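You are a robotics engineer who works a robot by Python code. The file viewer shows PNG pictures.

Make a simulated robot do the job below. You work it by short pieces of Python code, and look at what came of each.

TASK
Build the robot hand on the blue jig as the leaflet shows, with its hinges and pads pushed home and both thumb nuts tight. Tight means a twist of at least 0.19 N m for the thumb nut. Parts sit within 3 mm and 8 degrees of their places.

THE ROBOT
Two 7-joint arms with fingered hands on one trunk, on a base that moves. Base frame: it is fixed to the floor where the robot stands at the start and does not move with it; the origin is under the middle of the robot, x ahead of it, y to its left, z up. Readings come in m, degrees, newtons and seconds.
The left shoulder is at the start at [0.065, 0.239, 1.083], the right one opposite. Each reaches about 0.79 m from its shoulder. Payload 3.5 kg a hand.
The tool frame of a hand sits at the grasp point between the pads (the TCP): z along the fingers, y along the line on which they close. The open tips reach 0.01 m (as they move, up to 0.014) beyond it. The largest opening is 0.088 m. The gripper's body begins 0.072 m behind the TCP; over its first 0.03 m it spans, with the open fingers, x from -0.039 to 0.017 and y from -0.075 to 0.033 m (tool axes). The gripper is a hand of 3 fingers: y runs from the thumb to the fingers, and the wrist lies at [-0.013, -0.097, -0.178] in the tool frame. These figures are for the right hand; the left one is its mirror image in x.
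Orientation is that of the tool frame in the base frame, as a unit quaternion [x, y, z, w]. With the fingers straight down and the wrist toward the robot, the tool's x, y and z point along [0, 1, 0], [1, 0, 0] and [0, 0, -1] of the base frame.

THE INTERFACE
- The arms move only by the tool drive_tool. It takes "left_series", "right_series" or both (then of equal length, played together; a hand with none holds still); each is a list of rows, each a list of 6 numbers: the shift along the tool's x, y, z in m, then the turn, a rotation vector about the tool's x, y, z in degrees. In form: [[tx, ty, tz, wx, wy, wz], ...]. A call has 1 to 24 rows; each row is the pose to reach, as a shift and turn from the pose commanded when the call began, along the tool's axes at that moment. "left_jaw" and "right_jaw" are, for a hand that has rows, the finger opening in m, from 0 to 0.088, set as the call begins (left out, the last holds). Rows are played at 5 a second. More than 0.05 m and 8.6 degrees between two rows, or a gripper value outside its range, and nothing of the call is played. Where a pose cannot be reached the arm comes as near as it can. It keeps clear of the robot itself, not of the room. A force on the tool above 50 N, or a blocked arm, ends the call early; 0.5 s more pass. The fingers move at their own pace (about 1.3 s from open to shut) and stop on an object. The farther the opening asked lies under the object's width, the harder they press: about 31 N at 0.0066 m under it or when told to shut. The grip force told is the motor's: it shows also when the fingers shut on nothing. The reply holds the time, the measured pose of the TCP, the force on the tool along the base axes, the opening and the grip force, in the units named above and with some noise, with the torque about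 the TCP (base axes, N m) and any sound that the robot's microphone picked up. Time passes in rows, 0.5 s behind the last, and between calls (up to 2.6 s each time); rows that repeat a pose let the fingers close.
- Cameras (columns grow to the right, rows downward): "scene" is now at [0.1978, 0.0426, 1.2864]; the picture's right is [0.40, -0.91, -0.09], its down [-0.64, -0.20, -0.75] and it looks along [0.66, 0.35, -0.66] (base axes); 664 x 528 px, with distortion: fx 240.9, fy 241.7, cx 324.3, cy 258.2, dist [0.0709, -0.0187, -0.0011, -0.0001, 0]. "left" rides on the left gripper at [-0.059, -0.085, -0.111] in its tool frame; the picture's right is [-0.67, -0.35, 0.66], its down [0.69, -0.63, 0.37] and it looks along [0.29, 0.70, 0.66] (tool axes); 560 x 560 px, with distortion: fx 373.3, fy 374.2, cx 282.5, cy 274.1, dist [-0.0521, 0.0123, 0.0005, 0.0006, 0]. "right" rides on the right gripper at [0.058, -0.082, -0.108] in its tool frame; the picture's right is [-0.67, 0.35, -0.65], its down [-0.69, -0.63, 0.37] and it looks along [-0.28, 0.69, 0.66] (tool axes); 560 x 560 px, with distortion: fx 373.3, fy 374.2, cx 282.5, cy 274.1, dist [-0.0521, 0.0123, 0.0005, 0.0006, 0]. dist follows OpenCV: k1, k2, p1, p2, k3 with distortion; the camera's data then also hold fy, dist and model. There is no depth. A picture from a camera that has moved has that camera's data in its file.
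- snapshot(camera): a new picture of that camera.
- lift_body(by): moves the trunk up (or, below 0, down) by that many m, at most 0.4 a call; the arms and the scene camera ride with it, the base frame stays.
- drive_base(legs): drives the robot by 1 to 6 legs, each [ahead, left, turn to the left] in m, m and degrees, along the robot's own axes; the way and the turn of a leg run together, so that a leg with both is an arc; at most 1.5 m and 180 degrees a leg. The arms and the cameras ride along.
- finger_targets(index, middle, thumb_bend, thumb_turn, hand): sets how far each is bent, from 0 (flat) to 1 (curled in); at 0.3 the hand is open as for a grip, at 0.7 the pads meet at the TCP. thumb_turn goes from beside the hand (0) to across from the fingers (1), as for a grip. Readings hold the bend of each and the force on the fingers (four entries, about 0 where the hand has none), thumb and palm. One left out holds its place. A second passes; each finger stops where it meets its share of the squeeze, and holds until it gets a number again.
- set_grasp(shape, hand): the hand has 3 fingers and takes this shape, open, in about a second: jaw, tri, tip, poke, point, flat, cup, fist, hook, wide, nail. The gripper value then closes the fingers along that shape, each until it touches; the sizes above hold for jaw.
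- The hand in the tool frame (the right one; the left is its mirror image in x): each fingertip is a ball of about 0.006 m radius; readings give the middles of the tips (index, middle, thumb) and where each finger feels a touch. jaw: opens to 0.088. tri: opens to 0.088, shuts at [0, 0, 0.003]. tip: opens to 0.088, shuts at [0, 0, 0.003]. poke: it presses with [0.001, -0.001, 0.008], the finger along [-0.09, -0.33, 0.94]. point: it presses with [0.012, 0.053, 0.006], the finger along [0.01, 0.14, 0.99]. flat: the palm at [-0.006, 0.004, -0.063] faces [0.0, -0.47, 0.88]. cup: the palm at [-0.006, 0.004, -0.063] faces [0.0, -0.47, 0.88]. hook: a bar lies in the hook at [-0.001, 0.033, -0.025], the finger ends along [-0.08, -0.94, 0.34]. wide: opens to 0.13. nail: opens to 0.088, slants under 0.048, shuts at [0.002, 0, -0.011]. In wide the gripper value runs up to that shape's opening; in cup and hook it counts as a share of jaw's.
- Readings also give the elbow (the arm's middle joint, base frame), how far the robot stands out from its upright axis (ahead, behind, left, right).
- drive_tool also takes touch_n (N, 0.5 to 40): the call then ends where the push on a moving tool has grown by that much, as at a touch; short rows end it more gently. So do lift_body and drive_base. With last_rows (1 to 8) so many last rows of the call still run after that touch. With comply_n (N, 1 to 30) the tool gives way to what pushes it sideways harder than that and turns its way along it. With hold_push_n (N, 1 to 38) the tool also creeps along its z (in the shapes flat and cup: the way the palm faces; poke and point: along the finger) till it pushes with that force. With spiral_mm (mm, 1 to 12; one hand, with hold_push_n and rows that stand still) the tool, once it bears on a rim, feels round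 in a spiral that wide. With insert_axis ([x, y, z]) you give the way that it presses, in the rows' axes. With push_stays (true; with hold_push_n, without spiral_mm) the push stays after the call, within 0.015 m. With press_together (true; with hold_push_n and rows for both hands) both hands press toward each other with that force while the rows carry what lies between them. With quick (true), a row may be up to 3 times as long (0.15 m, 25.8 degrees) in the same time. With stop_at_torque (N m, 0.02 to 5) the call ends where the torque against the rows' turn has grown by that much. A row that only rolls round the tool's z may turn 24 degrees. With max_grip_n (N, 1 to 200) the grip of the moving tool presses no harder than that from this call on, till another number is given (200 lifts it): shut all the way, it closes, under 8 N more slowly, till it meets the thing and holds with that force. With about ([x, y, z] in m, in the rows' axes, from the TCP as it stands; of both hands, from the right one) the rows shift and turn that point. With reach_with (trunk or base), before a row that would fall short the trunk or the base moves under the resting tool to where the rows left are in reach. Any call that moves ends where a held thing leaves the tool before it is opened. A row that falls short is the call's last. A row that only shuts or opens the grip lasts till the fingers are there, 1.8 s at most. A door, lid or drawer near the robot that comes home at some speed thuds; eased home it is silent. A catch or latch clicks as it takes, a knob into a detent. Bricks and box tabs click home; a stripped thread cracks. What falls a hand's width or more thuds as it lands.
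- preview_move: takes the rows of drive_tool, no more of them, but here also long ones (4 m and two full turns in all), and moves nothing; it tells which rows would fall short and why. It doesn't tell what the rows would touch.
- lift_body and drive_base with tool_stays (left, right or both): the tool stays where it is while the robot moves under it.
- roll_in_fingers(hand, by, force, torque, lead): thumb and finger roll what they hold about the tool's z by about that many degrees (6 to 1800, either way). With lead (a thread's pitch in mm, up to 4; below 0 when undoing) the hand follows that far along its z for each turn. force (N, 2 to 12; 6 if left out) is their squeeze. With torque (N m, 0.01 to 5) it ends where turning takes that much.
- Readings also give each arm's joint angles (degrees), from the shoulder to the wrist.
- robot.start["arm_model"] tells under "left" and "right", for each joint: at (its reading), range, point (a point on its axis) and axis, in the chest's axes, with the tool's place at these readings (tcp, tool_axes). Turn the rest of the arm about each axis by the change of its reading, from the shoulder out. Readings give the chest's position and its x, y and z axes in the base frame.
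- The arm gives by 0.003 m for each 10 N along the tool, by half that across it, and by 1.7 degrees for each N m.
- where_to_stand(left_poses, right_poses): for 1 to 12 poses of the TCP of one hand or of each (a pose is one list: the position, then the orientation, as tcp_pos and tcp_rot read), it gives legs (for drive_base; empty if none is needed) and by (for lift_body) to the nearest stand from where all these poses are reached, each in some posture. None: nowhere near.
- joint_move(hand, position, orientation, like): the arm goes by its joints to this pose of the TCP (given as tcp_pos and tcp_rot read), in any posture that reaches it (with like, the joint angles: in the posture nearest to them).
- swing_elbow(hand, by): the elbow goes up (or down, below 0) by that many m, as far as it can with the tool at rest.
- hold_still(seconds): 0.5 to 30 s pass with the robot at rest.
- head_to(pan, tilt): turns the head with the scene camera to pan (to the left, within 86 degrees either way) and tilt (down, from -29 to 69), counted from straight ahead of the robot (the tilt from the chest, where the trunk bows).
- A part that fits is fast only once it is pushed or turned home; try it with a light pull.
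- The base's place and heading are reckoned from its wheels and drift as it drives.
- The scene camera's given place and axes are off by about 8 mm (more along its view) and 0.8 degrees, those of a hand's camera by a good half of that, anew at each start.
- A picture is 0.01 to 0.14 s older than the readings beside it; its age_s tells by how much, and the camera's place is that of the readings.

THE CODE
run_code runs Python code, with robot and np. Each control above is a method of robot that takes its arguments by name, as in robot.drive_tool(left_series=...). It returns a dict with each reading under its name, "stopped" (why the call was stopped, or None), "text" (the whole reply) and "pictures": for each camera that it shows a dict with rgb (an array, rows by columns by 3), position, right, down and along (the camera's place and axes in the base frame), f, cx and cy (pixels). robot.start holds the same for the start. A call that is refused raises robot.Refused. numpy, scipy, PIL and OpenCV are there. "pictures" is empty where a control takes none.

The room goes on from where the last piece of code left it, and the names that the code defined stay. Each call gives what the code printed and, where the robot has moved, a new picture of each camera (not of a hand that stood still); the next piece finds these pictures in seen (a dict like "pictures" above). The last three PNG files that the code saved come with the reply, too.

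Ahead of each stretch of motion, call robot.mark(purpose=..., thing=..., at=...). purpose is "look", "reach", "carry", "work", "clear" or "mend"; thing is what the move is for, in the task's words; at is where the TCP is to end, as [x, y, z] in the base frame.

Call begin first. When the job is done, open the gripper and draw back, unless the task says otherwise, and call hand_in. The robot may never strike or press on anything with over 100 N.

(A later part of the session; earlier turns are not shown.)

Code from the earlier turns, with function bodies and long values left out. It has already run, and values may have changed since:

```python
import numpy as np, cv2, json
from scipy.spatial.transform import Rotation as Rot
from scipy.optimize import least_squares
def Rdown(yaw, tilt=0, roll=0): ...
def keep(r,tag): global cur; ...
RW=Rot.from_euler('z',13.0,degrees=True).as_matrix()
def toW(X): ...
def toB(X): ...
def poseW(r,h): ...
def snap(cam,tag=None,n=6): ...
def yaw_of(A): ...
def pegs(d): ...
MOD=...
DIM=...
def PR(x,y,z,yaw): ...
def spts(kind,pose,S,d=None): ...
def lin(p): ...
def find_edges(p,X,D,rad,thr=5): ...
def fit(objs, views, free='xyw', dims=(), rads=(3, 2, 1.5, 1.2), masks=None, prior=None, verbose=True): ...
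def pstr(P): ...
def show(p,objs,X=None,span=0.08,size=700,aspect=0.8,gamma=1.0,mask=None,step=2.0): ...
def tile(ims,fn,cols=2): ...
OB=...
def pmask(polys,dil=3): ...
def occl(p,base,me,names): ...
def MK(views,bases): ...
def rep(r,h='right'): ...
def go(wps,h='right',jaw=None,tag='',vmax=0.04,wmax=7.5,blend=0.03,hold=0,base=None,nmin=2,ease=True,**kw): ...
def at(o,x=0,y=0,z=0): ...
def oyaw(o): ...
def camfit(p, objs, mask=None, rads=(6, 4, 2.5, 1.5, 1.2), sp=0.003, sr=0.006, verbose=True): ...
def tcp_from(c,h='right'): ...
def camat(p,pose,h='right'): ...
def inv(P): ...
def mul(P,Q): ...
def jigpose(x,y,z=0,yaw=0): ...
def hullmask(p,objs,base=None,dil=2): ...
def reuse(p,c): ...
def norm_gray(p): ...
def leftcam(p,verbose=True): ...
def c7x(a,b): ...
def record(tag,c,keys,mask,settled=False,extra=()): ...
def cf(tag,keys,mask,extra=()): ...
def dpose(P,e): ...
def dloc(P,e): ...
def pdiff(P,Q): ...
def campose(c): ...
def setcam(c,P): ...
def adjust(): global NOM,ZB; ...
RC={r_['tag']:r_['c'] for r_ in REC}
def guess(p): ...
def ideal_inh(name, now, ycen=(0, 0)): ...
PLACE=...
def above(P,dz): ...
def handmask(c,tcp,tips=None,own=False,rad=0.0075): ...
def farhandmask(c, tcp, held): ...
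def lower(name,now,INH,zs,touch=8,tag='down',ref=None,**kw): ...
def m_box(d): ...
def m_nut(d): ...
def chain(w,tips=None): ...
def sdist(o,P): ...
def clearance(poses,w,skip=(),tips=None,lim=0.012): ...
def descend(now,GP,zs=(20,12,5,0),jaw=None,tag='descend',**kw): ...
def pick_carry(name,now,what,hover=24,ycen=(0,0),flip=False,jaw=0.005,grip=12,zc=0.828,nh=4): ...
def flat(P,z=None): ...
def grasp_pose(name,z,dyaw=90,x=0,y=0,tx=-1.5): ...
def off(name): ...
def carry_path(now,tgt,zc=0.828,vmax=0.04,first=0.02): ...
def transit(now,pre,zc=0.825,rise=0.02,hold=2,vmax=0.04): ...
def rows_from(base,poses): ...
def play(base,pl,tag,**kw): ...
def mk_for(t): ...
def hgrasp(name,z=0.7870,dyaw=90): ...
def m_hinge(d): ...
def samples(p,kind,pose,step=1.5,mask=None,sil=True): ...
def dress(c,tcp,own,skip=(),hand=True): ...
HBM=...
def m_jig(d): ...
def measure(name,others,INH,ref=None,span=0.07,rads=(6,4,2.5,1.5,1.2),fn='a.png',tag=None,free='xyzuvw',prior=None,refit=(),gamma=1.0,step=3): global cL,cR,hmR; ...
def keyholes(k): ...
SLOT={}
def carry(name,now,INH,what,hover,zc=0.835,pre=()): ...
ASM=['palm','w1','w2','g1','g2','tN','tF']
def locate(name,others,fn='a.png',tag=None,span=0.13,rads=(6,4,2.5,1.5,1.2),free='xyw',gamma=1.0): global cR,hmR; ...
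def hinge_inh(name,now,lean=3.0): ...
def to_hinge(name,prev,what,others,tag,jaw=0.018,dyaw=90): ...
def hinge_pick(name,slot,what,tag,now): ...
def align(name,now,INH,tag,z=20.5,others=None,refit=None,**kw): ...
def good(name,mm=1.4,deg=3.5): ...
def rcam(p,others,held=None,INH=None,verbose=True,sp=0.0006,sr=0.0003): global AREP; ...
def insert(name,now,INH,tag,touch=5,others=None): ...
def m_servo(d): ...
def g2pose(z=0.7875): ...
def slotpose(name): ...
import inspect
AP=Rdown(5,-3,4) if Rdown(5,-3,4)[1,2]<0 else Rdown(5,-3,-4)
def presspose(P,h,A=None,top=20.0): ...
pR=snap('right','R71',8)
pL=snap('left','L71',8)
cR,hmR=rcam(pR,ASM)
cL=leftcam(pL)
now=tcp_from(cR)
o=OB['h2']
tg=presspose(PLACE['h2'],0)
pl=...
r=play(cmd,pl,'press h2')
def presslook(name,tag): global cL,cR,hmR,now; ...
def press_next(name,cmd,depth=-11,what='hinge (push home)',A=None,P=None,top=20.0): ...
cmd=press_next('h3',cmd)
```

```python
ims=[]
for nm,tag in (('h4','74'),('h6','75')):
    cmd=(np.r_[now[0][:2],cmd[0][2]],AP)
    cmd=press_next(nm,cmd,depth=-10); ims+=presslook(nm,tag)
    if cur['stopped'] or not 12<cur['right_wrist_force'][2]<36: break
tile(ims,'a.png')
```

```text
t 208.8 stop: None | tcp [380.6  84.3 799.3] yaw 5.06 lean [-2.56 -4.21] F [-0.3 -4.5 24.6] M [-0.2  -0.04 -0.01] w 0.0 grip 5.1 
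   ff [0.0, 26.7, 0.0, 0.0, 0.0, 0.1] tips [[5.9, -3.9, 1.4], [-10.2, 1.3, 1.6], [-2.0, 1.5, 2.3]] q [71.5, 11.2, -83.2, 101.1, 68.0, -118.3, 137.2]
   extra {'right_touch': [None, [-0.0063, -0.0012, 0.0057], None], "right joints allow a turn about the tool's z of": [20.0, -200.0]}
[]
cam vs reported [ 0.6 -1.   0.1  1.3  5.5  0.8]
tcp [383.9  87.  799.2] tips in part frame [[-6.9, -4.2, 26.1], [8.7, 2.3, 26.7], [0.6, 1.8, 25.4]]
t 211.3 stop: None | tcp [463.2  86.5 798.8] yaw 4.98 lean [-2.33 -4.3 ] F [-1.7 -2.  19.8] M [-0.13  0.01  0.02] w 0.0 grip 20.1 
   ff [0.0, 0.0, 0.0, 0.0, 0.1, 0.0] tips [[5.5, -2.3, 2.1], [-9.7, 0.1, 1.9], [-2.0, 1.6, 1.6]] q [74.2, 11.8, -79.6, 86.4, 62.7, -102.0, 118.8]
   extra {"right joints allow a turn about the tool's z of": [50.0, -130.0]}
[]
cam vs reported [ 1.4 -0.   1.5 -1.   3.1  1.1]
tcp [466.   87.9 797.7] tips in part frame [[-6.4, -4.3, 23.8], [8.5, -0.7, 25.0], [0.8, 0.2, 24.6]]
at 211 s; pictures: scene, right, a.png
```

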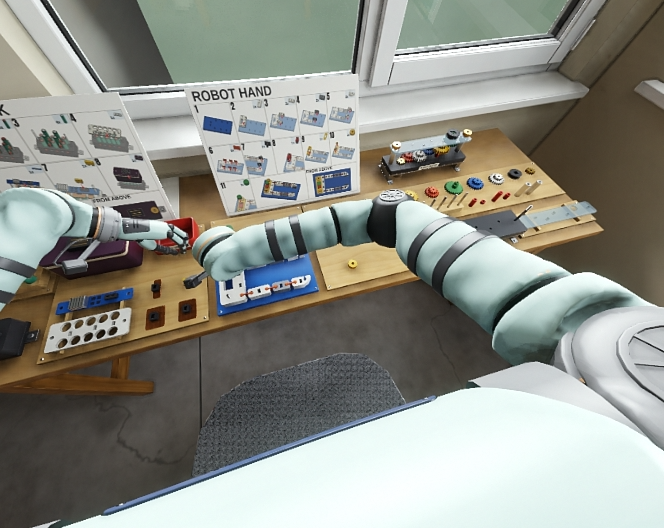

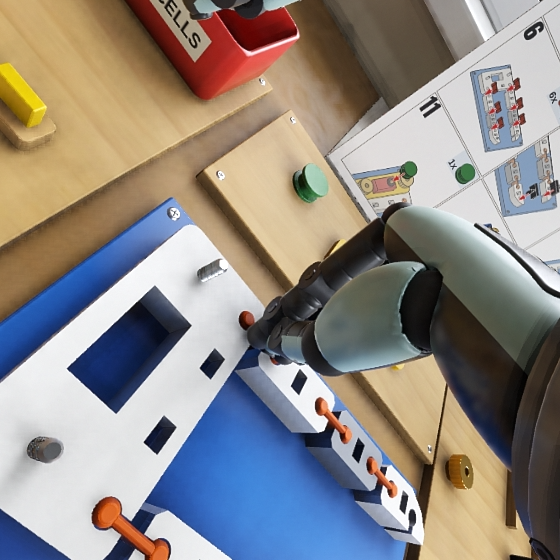

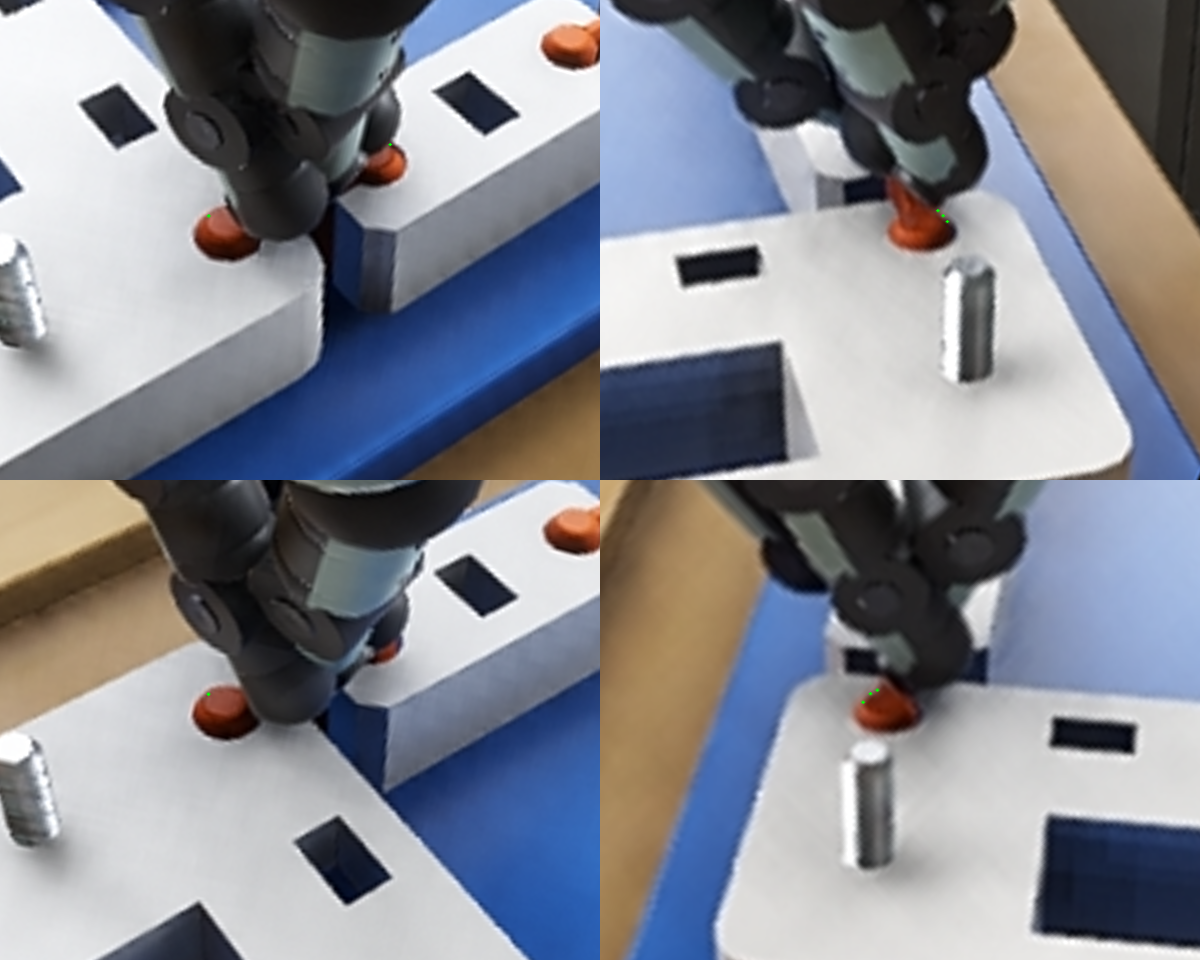

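```python
ims=[]
for nm,tag in (('h5','76'),('h1','77')):
    cmd=(np.r_[now[0][:2],cmd[0][2]],AP)
    cmd=press_next(nm,cmd,depth=-10.5); ims+=presslook(nm,tag)
    if cur['stopped'] or not 12<cur['right_wrist_force'][2]<36: break
tile(ims,'a.png')
```

```text
t 213.6 stop: None | tcp [464.4  29.4 798.7] yaw 4.91 lean [-2.33 -4.3 ] F [ 0.6 -0.9 20.8] M [-0.14  0.    0.02] w 0.0 grip 19.4 
   ff [0.0, 35.7, 0.0, 0.1, 0.0, 0.1] tips [[5.6, -1.7, 1.2], [-9.4, -0.1, 1.2], [-2.0, 1.6, 1.6]] q [71.8, 22.3, -79.8, 97.0, 62.1, -101.8, 118.9]
   extra {'right_touch': [None, [-0.0055, 0.0005, 0.0056], None], "right joints allow a turn about the tool's z of": [60.0, -160.0]}
[]
cam vs reported [ 1.4  0.8  0.6 -0.8  5.1 -0.3]
tcp [467.   30.9 797.9] tips in part frame [[-7.7, -3.9, 24.9], [7.1, -1.1, 25.9], [-0.4, -0.0, 24.9]]
t 215.9 stop: None | tcp [465.9 -19.4 799.8] yaw 5.06 lean [-2.41 -4.38] F [-2.3  0.6 23.5] M [-0.15  0.06  0.  ] w 0.0 grip 4.9 
   ff [0.0, 40.2, 0.0, 0.0, 0.0, 0.0] tips [[6.4, -3.5, 1.3], [-9.4, -0.1, 1.2], [-1.2, 2.1, 2.3]] q [69.9, 31.1, -79.9, 104.1, 60.8, -99.4, 117.1]
   extra {'right_touch': [None, [-0.0065, -0.0007, 0.007], None], "right joints allow a turn about the tool's z of": [40.0, -300.0]}
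[]
cam vs reported [-1.4 -1.  -0.  -0.1 -1.5  4. ]
tcp [468.5 -18.3 798.9] tips in part frame [[-7.0, -4.8, 25.8], [8.4, 0.0, 26.9], [0.2, 1.4, 25.1]]
at 216 s; pictures: scene, right, a.png
```

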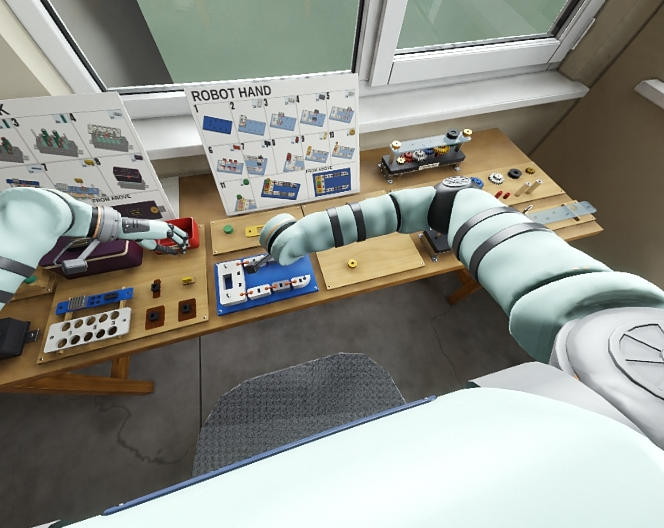

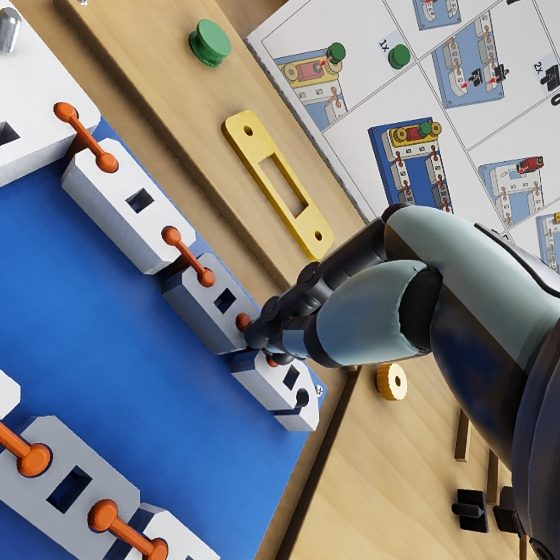

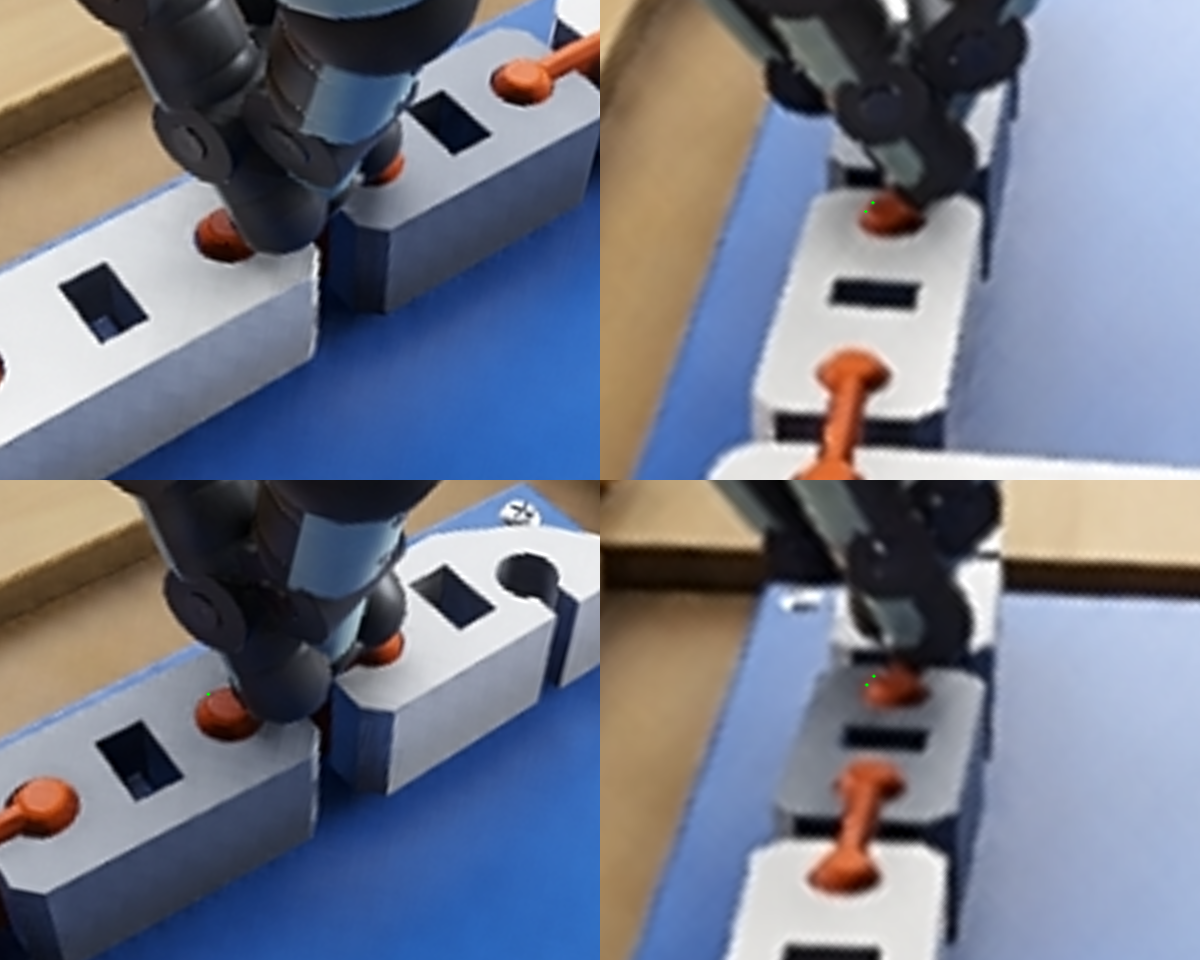

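```python
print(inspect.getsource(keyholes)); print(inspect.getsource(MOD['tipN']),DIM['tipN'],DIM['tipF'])
def padpose(name):
    k=SLOT[name]; s=1 if k=='tN' else -1
    return mul(OB[k][1],PR(0.011,s*0.003,0,0 if s>0 else 180))
SLOT['p1']='tN'; SLOT['p2']='tF'
for k in('p1','p2'): PLACE[k]=padpose(k); print(k,pstr(PLACE[k]))
def pgrasp(name,rev,z=0.7872):
    A=Rdown(oyaw(OB[name])+(270 if rev else 90))
    c=at(OB[name],0,6.9 if rev else 4.9)
    return (np.r_[c[:2],z]+A[:,0]*(0.002 if rev else 0.0003)+A[:,1]*0.001,A)
cmd=(np.r_[now[0][:2],cmd[0][2]],AP)
for nm,rev in(('p1',0),('p1',1),('p2',1),('p2',0)):
    g=pgrasp(nm,rev); print(nm,rev,pstr(g),yaw_of(g[1]),clearance([above(g,z) for z in(20,10,0)],0.030))
g=pgrasp('p1',0)
for dy in(0,-10,-20,-30):
    gg=(g[0],Rdown(yaw_of(g[1])+dy)); pth=carry_path(above(cmd,14),above(gg,20),zc=0.83)+[gg]
    print(dy,len(pth),robot.preview_move(right_series=rows_from(cmd,pth))['text'][:300])
print([ (j['range']) for j in robot.start['arm_model']['right']['joints']] if 'joints' in robot.start['arm_model']['right'] else robot.start['arm_model']['right'])
```

```text
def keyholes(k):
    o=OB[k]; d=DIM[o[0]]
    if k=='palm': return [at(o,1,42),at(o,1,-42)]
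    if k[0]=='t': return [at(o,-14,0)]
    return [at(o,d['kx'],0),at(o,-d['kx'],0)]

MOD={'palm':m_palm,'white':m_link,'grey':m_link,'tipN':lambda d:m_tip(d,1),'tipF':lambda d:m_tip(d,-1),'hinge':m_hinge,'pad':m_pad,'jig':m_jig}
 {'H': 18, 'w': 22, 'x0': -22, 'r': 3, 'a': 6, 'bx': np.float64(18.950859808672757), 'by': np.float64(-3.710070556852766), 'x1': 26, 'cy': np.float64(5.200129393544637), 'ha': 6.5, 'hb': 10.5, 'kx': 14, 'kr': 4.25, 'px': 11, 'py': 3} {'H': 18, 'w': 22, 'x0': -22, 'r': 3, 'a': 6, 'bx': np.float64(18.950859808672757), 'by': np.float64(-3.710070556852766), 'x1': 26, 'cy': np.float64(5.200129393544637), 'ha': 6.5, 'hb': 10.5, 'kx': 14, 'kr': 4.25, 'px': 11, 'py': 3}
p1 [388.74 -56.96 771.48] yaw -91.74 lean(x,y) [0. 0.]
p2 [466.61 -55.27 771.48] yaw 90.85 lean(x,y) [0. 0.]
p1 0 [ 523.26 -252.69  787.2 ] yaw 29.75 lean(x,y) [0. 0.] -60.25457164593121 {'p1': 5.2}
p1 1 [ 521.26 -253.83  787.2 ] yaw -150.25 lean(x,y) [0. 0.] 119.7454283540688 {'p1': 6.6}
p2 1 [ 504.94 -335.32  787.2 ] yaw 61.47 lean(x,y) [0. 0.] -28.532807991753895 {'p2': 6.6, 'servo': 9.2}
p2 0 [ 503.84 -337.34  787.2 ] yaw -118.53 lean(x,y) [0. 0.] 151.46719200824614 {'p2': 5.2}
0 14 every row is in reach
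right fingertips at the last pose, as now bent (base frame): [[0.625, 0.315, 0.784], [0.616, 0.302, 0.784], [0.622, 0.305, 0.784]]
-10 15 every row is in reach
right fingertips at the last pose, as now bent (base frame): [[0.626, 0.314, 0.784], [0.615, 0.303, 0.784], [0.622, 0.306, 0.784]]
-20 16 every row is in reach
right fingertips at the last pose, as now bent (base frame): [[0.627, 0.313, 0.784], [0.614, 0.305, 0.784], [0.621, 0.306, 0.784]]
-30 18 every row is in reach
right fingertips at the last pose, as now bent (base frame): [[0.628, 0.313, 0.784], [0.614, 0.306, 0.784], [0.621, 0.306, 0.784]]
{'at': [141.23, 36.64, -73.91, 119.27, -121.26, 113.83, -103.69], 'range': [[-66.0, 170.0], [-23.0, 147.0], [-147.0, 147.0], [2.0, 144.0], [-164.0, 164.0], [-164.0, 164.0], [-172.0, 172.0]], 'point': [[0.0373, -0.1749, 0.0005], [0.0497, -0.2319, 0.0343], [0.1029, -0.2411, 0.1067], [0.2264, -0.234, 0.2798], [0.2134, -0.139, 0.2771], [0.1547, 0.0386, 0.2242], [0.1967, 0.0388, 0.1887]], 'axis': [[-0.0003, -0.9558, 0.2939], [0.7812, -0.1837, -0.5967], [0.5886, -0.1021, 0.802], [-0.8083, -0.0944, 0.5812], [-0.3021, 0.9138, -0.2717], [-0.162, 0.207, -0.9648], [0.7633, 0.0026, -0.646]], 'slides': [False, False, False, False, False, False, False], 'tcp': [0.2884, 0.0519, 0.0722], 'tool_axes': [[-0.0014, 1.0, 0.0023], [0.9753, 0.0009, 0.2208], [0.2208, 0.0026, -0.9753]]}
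at 216 s; pictures: scene
```

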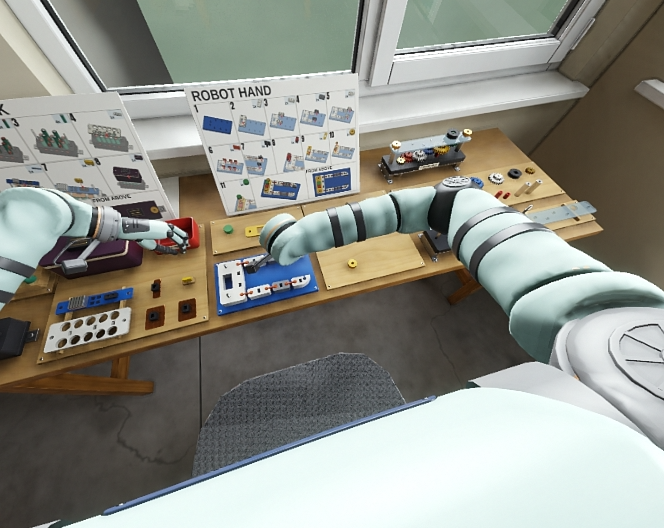

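```python
AM=robot.start['arm_model']['right']
def fk(q,r=None):
    r=r or cur; T=np.array(AM['tcp'],float); A=np.array(AM['tool_axes'],float).T; E=np.array(AM['point'][3],float)
    for j in range(6,-1,-1):
        Rj=Rot.from_rotvec(np.array(AM['axis'][j])/np.linalg.norm(AM['axis'][j])*np.radians(q[j]-AM['at'][j])).as_matrix(); p=np.array(AM['point'][j])
        T=Rj@(T-p)+p; A=Rj@A
        if j<3: E=Rj@(E-p)+p
    C=np.array(r['chest axes']).T; c=np.array(r['chest position'])
    return toW(C@T+c),RW.T@C@A,toW(C@E+c)
def ik(P,q0,wq=0.002):
    lo,hi=np.array(AM['range']).T
    def f(q):
        T,A,E=fk(q); return np.r_[(T-P[0])*1000,Rot.from_matrix(A@P[1].T).as_rotvec(degrees=True),(q-q0)*wq*10]
    s=least_squares(f,np.clip(q0,lo+.1,hi-.1),bounds=(lo,hi)); return s.x,np.linalg.norm(s.fun[:6])
q0=np.array(cur['right_joint angles']); print(fk(q0)[0],np.array(poseW(cur,'right')[0]))
for nm,rev in(('p1',0),('p1',1),('p2',1),('p2',0)):
    g=pgrasp(nm,rev); q=q0.copy()
    for P in carry_path(above(cmd,14),above(g,20),zc=0.83)+[g]: q,e=ik(P,q)
    print(nm,rev,q.round(0),round(e,2),fk(q)[2].round(3))
```

```text
[ 0.4642 -0.0206  0.8018] [ 0.4659 -0.0194  0.7998]
p1 0 [  65.   49.  -76.   95.   78. -115.  163.] 0.0 [ 0.307 -0.398  1.056]
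p1 1 [  65.   47.  -65.   53.  147. -100.  -79.] 0.0 [ 0.313 -0.388  1.054]
p2 1 [ 55.  70. -73. 107.  53. -77. 119.] 0.0 [ 0.232 -0.485  1.089]
p2 0 [  68.   44.  -70.   38.  152. -127. -101.] 0.01 [ 0.324 -0.374  1.061]
at 216 s; pictures: none, as the robot has not moved
```

```python
g=pgrasp('p1',0); pre=above(g,20)
robot.mark(purpose='reach',thing='first black pad',at=list(toB(g[0])))
up=above(cmd,15)
pl=[up]+carry_path(up,pre,zc=0.83,first=0.012)
print(len(pl),clearance(pl[1:],0.03))
r=play(cmd,pl,'to p1',right_jaw=0.030)
now=locate('p1',['p2','s1','s2','n1','n2','servo','jig','tN','tF'],tag='78',gamma=0.6)
```

```text
14 {}
t 219.5 stop: None | tcp [ 521.2 -255.5  806.3] yaw -59.93 lean [0.19 0.26] F [0.3 0.2 0.3] M [-0.   -0.02 -0.02] w 0.03 grip 0.0 
   ff [0.1, 0.0, 0.0, 0.0, 0.0, 0.0] tips [[5.8, 21.1, 3.3], [-9.4, 21.1, 3.1], [0.3, -20.5, 1.8]] q [65.1, 52.0, -73.5, 99.8, 80.8, -119.1, 164.9]
   extra {"right joints allow a turn about the tool's z of": [0.0, -90.0]}
cam vs reported [-1.4  2.7  1.1  0.4  2.9 -0.6]
pad [ 519.9  -247.56  769.01] yaw -150.27 lean(x,y) [0. 0.] sd [0.04 0.05 0.23] [(108, 0.18)]
moved [-0.2  0.1  0. ] tcp [ 522.7 -253.4  806.5] yaw -60.11 lean [0.02 0.28] | part in tool [ 0.4 -6.3 37.5] dyaw -90.16
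at 220 s; pictures: scene, right, a.png
```

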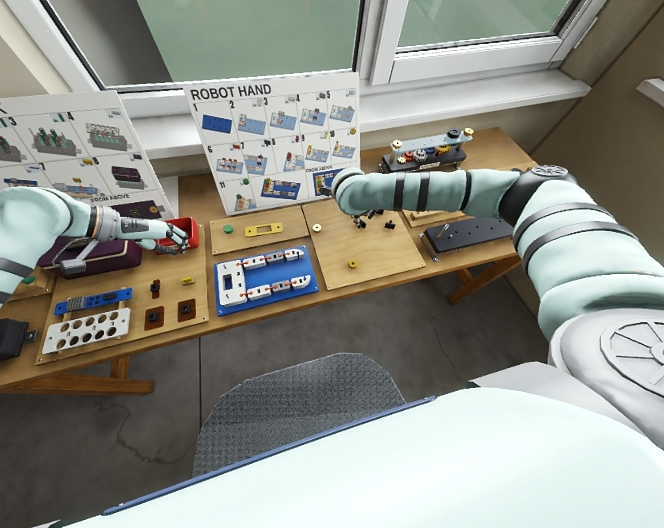

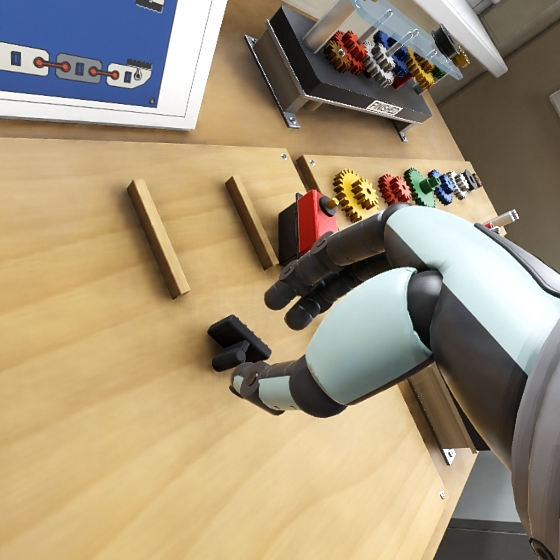

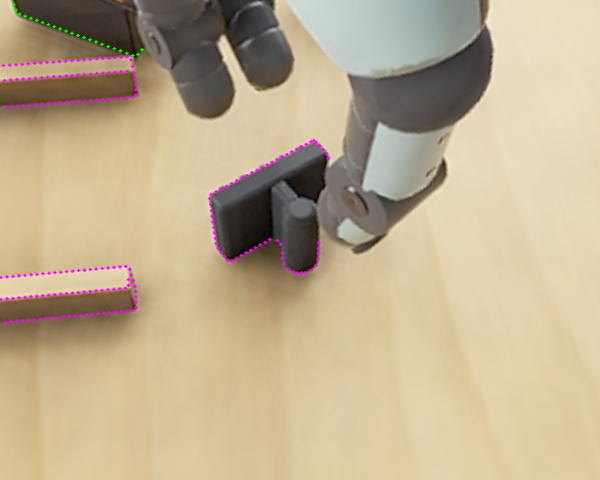

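```python
RC['R78']=cR
g=pgrasp('p1',0); now=(now[0],AREP)
r=descend(now,g,zs=(13,5,0),tag='down p1')
now=locate('p1',['s1','s2','servo'],tag='79',gamma=0.6,span=0.1)
```

```text
t 220.5 stop: None | tcp [ 520.8 -254.1  786.7] yaw -60.55 lean [-0.08 -0.24] F [-1.1 -0.3  0.6] M [ 0.04 -0.01 -0.02] w 0.03 grip 0.0 
   ff [0.0, 0.0, 0.1, 0.1, 0.1, 0.0] tips [[5.8, 21.1, 3.3], [-9.4, 21.1, 3.1], [0.3, -20.5, 1.8]] q [63.9, 49.9, -74.4, 97.2, 78.5, -117.9, 164.9]
   extra {"right joints allow a turn about the tool's z of": [10.0, -90.0]}
cam vs reported [-0.7  2.7  0.7  0.4  6.3 -5.9]
pad [ 520.11 -247.4   769.01] yaw -150.58 lean(x,y) [0. 0.] sd [0.05 0.05 0.19] [(136, 0.18)]
moved [0.2 0.2 0. ] tcp [ 522.1 -251.6  787.6] yaw -60.79 lean [-0.34 -0.21] | part in tool [ 0.5 -4.6 18.6] dyaw -89.79
at 220 s; pictures: scene, right, a.png
```

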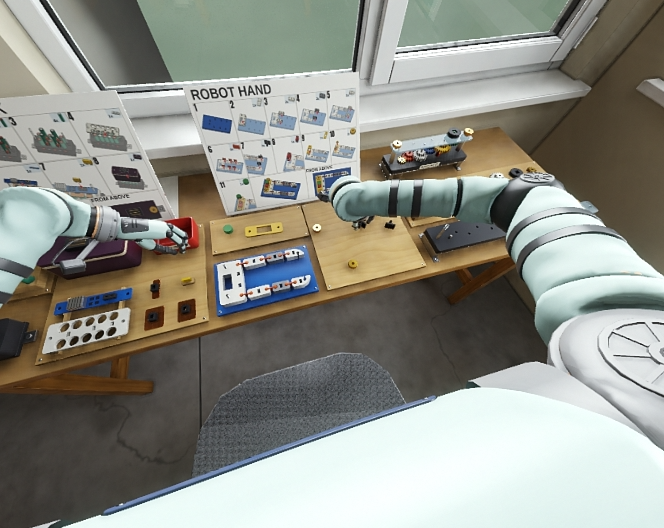

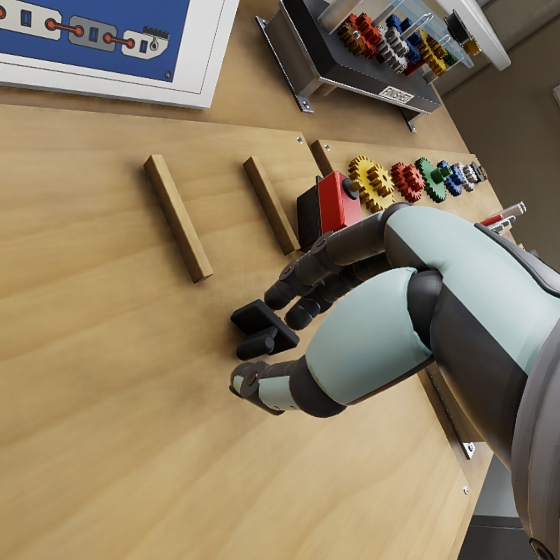

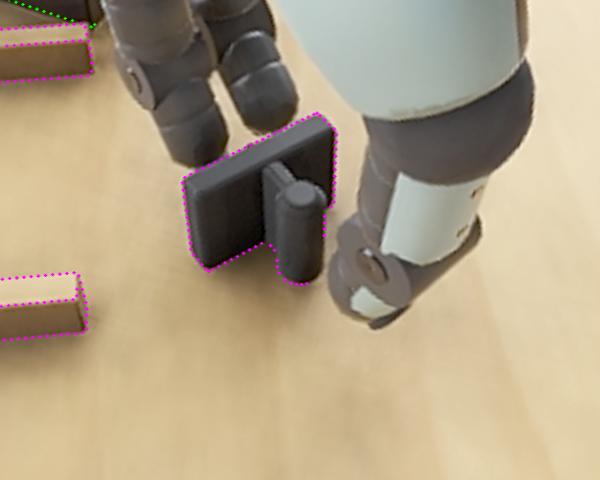

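```python
RC['R79']=cR; now=(now[0],AREP)
INH=ideal_inh('p1',now,(0,4.9)); INH=(INH[0]+[0,-0.0006,0],INH[1]); print(INH)
pl=carry('p1',now,INH,'first black pad',24.5,zc=0.826,pre=[now]*3); print(len(pl))
r=play(now,pl,'carry p1',right_jaw=0.009,max_grip_n=9)
ASM2=ASM+['h1','h2','h3','h4','h5','h6']
now,INH=measure('p1',ASM2,INH,tag='80',refit=['tN'],gamma=0.6)
```

```text
(array([ 0.0004, -0.0055,  0.0186]), array([[-1., -0.,  0.],
       [-0.,  1.,  0.],
       [ 0.,  0., -1.]]))
target [ 0.3942 -0.0575  0.8146] -1.7417628394202844 [0. 0.]
16
t 224.8 stop: None | tcp [392.9 -58.7 815.1] yaw -1.72 lean [-0.16  0.02] F [-0.7 -0.   0.7] M [-0.04  0.01  0.  ] w 0.0159 grip 6.2 
   ff [4.4, 1.1, 0.0, 0.0, 5.5, 0.0] tips [[4.7, 12.5, 3.5], [-10.2, 13.2, 2.4], [-0.9, -14.4, 2.2]] q [65.5, 38.9, -82.6, 125.8, 61.7, -115.9, 141.5]
   extra {'right_touch': [[0.0044, 0.0089, 0.0028], [-0.0094, 0.009, 0.0023], [0.0011, -0.0102, 0.0025]], "right joints allow a turn about the tool's z of": [20.0, -80.0]}
cam vs reported [ 1.5 -1.3  1.7  1.9  3.6  2.6]
    tN [143.25 -41.91   0.  ] yaw -2.00 lean(x,y) [0. 0.]
pad [389.97 -55.72 796.14] yaw -91.61 lean(x,y) [0.74 0.8 ] sd [0.07 0.07 0.1  0.43 0.25 0.32] [(108, 0.21), (59, 0.38)]
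OFF its place (W axes): [ 1.54  1.05 24.66] yaw -0.46 lean(x,y) [0.74 0.8 ] | tcp [396.4 -56.5 814.3]
   in tool [ 0.6 -6.3 18.2]
at 225 s; pictures: scene, right, a.png
```

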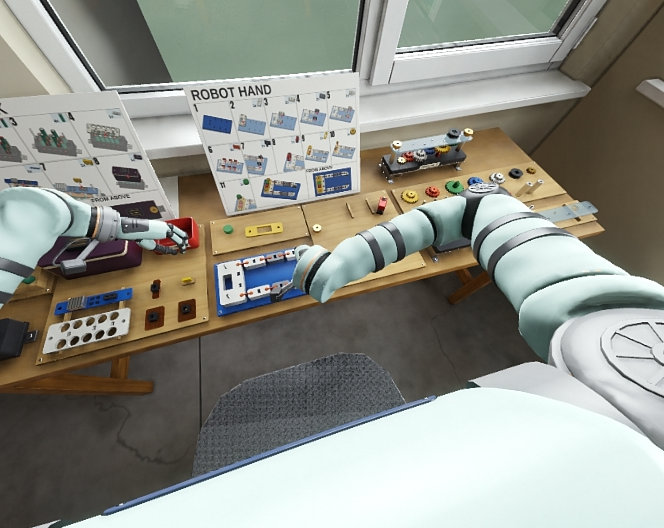

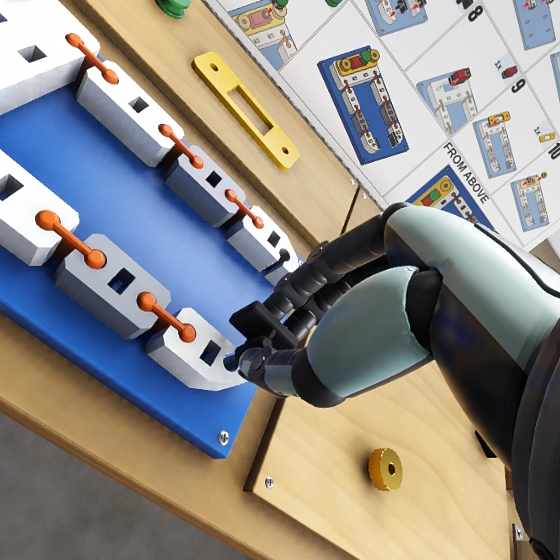

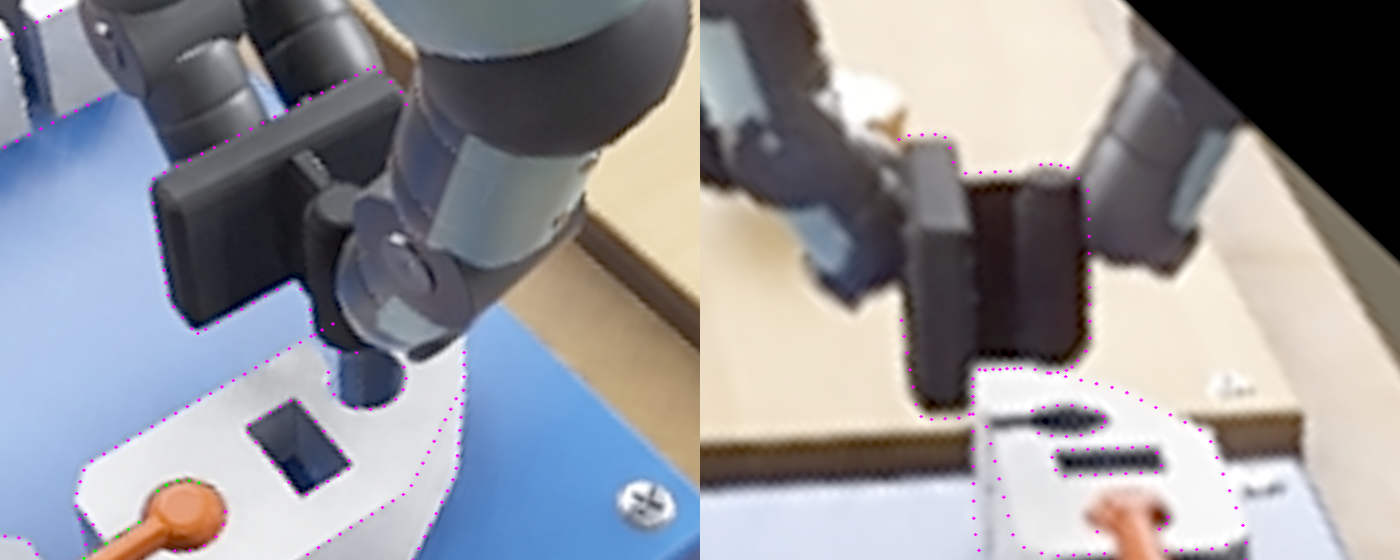

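```python
now,INH=align('p1',now,INH,'81',z=20.3,others=ASM2,refit=['tN'],gamma=0.6)
if good('p1',1.0,2.5):
    now,INH=insert('p1',now,INH,'82',others=ASM2)
```

```text
t 225.7 stop: None | tcp [392.1 -61.2 810.1] yaw -1.40 lean [0.6 0.9] F [ 0.2  0.3 -0.3] M [0.   0.02 0.  ] w 0.0159 grip 6.2 
   ff [4.4, 1.3, 0.0, 0.0, 5.3, 0.1] tips [[4.7, 12.5, 3.5], [-10.2, 13.2, 2.4], [-0.9, -14.4, 2.2]] q [64.4, 39.6, -83.3, 126.4, 58.6, -114.2, 140.8]
   extra {'right_touch': [[0.0056, 0.0088, 0.0032], [-0.0091, 0.0087, 0.0029], [0.0015, -0.0104, 0.0021]], "right joints allow a turn about the tool's z of": [20.0, -210.0]}
cam vs reported [-0.1  0.3  0.8 -0.4  2.5  2. ]
    tN [143.22 -42.02   0.  ] yaw -2.08 lean(x,y) [0. 0.]
pad [388.17 -57.29 791.13] yaw -91.78 lean(x,y) [0.27 0.46] sd [0.07 0.06 0.08 0.35 0.24 0.36] [(110, 0.17), (56, 0.33)]
OFF its place (W axes): [-0.13 -0.55 19.64] yaw -0.55 lean(x,y) [0.27 0.46] | tcp [394.2 -58.2 809.6]
   in tool [ 0.5 -6.1 18.5]
t 227.0 stop: None | tcp [391.9 -58.4 800.5] yaw -0.99 lean [0.48 1.25] F [-0.3  0.4 -0.8] M [ 0.01 -0.02  0.  ] w 0.0157 grip 6.1 
   ff [4.2, 1.1, 0.1, 0.1, 5.2, 0.0] tips [[4.7, 12.5, 3.5], [-9.7, 14.7, 3.3], [-0.9, -14.4, 2.2]] q [64.2, 39.4, -84.7, 125.2, 55.8, -111.3, 139.8]
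   extra {'right_touch': [[0.0049, 0.0099, 0.0032], [-0.0097, 0.0086, 0.0025], [0.001, -0.0101, 0.0021]], "right joints allow a turn about the tool's z of": [20.0, -210.0]}
cam vs reported [ 0.2 -0.6  0.8 -0.3  3.   1.9]
pad [388.79 -55.98 781.77] yaw -90.81 lean(x,y) [-0.86 -0.41] sd [0.14 0.07 0.08 0.43 0.7  0.42] [(66, 0.11), (45, 0.35)]
OFF its place (W axes): [ 0.49  0.77 10.28] yaw 0.42 lean(x,y) [-0.86 -0.41] | tcp [394.5 -56.8 800.4]
   in tool [ 0.4 -5.8 18.6]
at 227 s; pictures: scene, right, a.png
```

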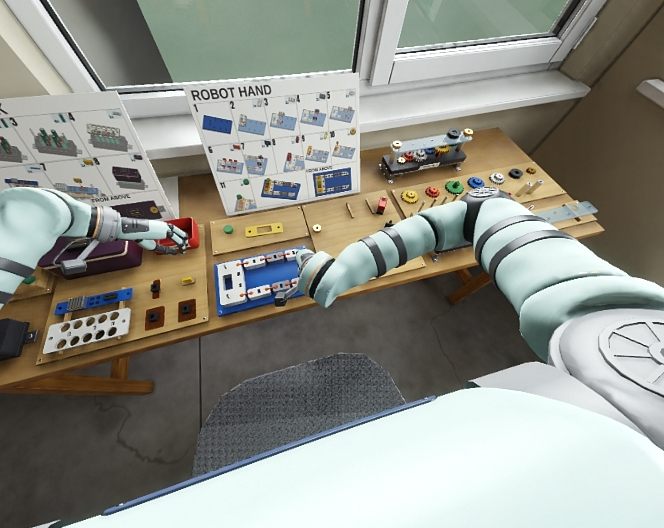

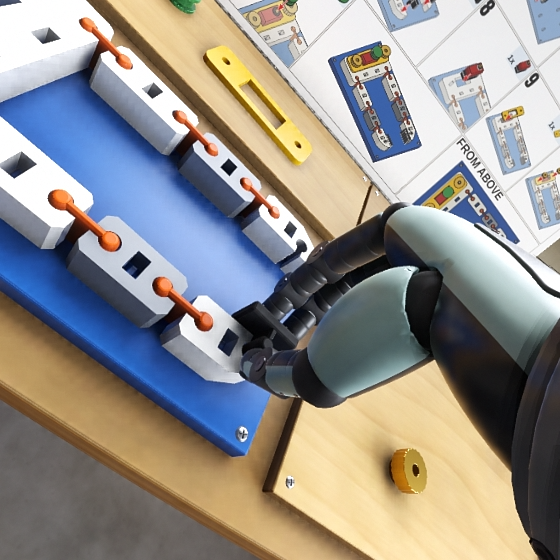

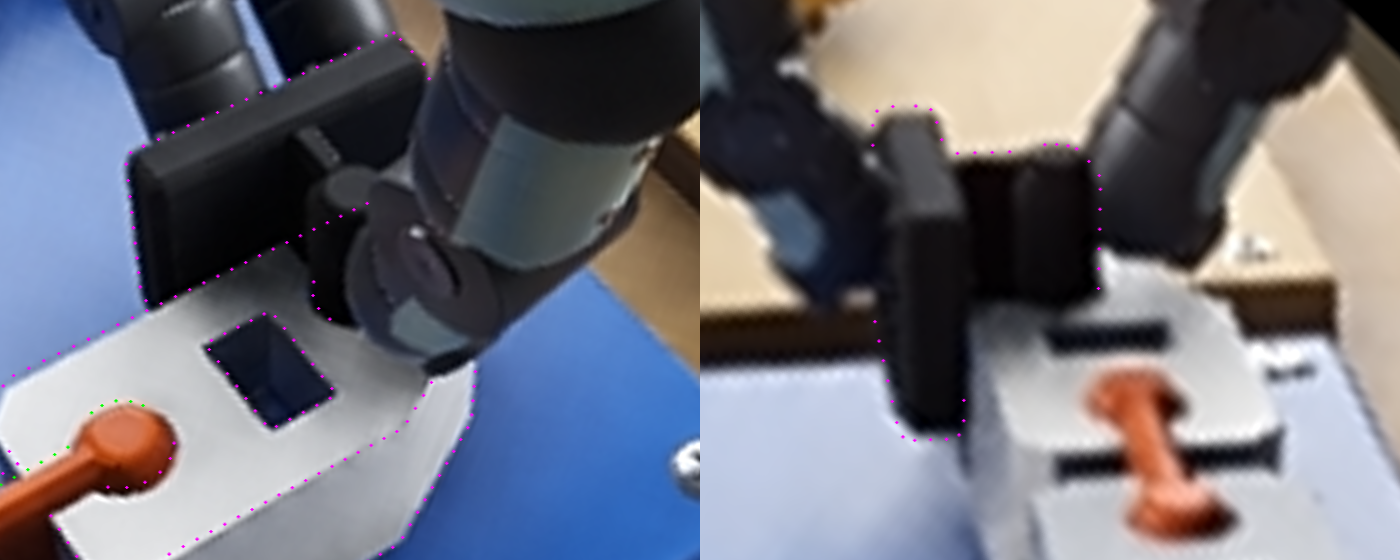

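```python
def padpress(name,h,A,x=0.0):
    # shut tips on the plate's top, the middle finger (which bears the load) near the plate's middle
    P=(at(['pad',PLACE[name]],0,10.8),PLACE[name][1]); p=presspose(P,h,A); return (p[0]+A[:,0]*0.004,A)
now=(now[0],AREP); AP1=Rdown(-2,-3,-4)
hv=padpress('p1',13,AP1); print(pstr(now),pstr(hv))
robot.mark(purpose='clear',thing='first black pad',at=list(toB(hv[0])))
pl=[now,above(now,4),(now[0]+[0.001,0.0005,0.011],Rot.from_matrix([now[1],AP1]).mean().as_matrix()),hv]
r=play(now,pl,'release p1',right_jaw=0.027); cmd=hv
OB['p1'][1]=PLACE['p1']
def seatlook(name,tag,others,span=0.08,gamma=0.6,dofit=True):
    global cR,cL,hmR,now
    pR=snap('right','R'+tag,8); pL=snap('left','L'+tag,8)
    cR,hmR=rcam(pR,others); cL=leftcam(pL,False); now=tcp_from(cR); print('tcp',pstr(now))
    o=[OB[name][0],OB[name][1]]; c1=dress(cR,now,True,skip=[name]); c2=dress(cL,now,False,skip=[name])
    if dofit:
        fit([o],[c1,c2],'xyzw',masks=[HBM,None],rads=(4,3,2,1.5,1.2)); print('off',pstr((o[1][0]-PLACE[name][0],o[1][1]@PLACE[name][1].T)))
    tile([show(c1,[o],span=span,size=700,gamma=gamma),show(c2,[o],span=span,size=700,gamma=gamma)],'a.png'); return o
o=seatlook('p1','83',ASM2)
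```

```text
[394.51 -56.85 800.43] yaw 89.23 lean(x,y) [0.5  1.28] [398.74 -51.17 813.32] yaw 88.21 lean(x,y) [-3.13 -3.89]
t 229.2 stop: None | tcp [395.1 -53.  815.3] yaw -2.04 lean [-2.94 -3.7 ] F [0.  1.  0.4] M [-0.02  0.01  0.03] w 0.0263 grip 0.0 
   ff [0.1, 0.1, 0.1, 0.1, 0.0, 0.1] tips [[5.2, 19.1, 3.0], [-10.8, 19.1, 2.3], [0.1, -20.1, 2.0]] q [67.9, 36.2, -82.4, 122.4, 68.7, -119.0, 141.2]
   extra {"right joints allow a turn about the tool's z of": [20.0, -80.0]}
cam vs reported [ 0.4 -0.  -0.2  2.5  2.3  4.8]
tcp [398.73 -51.76 814.07] yaw 88.40 lean(x,y) [-3.06 -3.64]
pad [388.65 -56.38 771.21] yaw -88.10 lean(x,y) [0. 0.] sd [0.06 0.08 0.11 0.28] [(43, 0.1), (47, 0.34)]
off [ 0.34  0.37 -0.27] yaw 3.13 lean(x,y) [0. 0.]
at 229 s; pictures: scene, right, a.png
```

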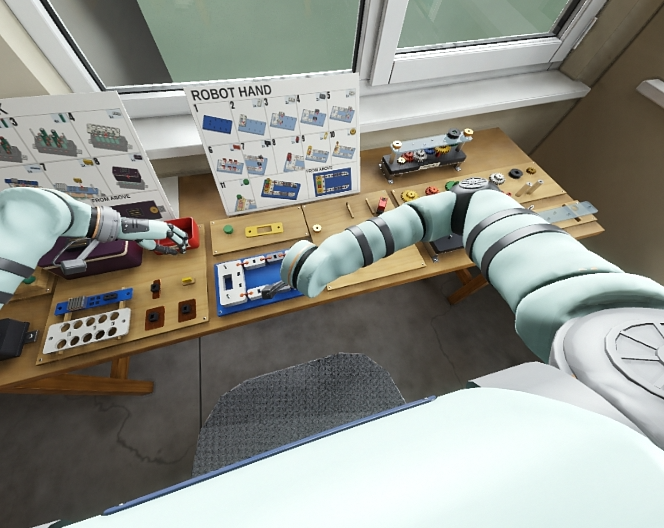

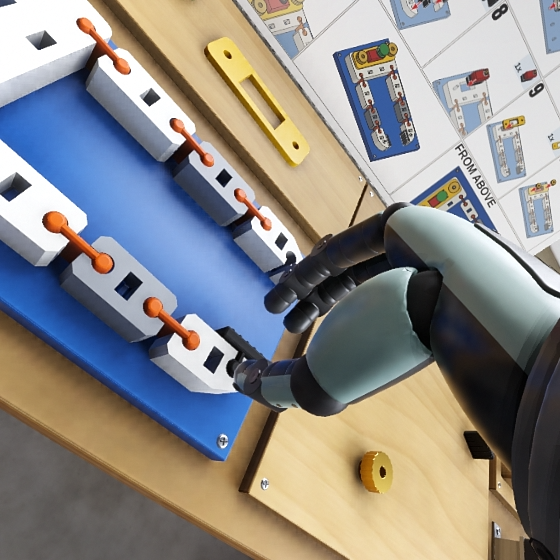

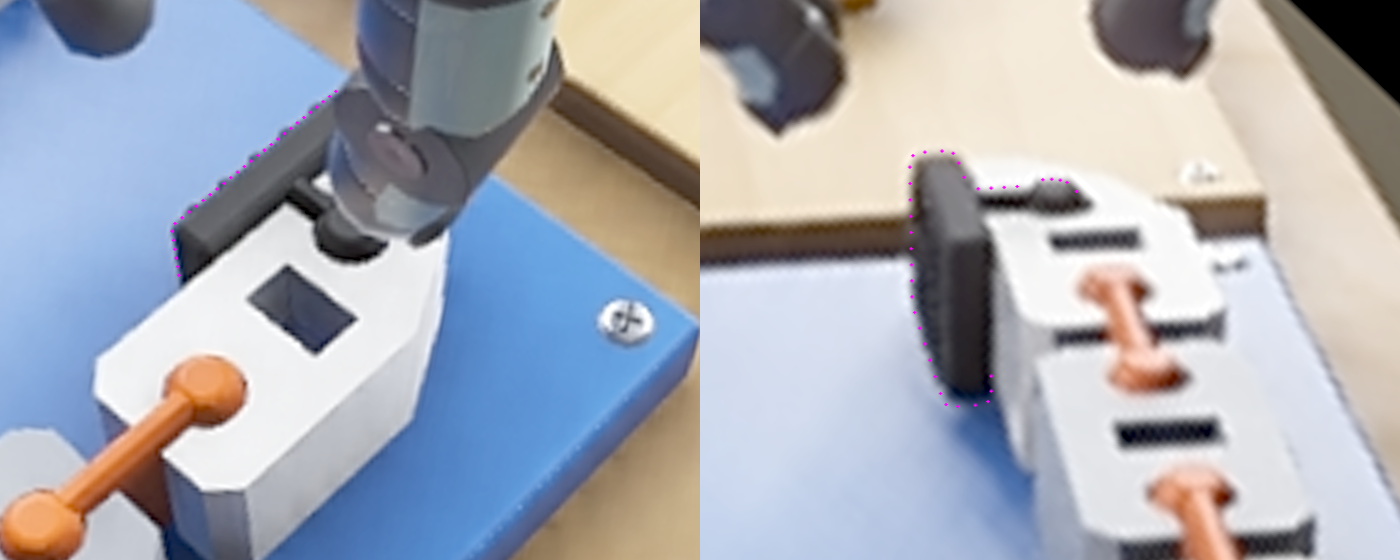

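```python
cmd=(now[0],AP1); PLACE['p1']=(np.r_[o[1][0][:2],PLACE['p1'][0][2]],o[1][1]); OB['p1'][1]=PLACE['p1']
robot.mark(purpose='work',thing='first black pad (push home)',at=list(toB(padpress('p1',0,AP1)[0])))
pl=[padpress('p1',h,AP1) for h in (12,10,7,4,0,-4,-8,-10.5)]
r=play(cmd,pl,'press p1',right_jaw=0.0,max_grip_n=20); cmd=pl[-1]
print([l for l in r['text'].split('\n') if any(w in l for w in('sound','hear','click'))])
tile(presslook('p1','84'),'a.png')
```

```text
t 231.3 stop: None | tcp [397.5 -51.8 799.3] yaw -2.13 lean [-2.78 -3.72] F [ 1.1 -2.5 24.9] M [-0.04  0.13 -0.17] w 0.0 grip 4.8 
   ff [19.1, 0.1, 0.1, 0.1, 27.2, 0.0] tips [[6.7, 1.7, 3.3], [-9.2, -2.2, 2.4], [-0.5, -5.7, 1.9]] q [66.3, 35.2, -83.2, 119.9, 65.2, -116.5, 139.4]
   extra {'right_touch': [[0.0076, 0.0025, 0.0081], None, [-0.0035, -0.0065, 0.0073]], "right joints allow a turn about the tool's z of": [20.0, -80.0]}
[]
cam vs reported [ 1.1 -0.3 -0.4 -1.2  5.1  1.3]
tcp [399.8 -50.1 799.5] tips in part frame [[-12.3, 13.3, 24.2], [3.2, 8.5, 26.3], [-5.7, 5.6, 26.4]]
at 231 s; pictures: scene, right, a.png
```

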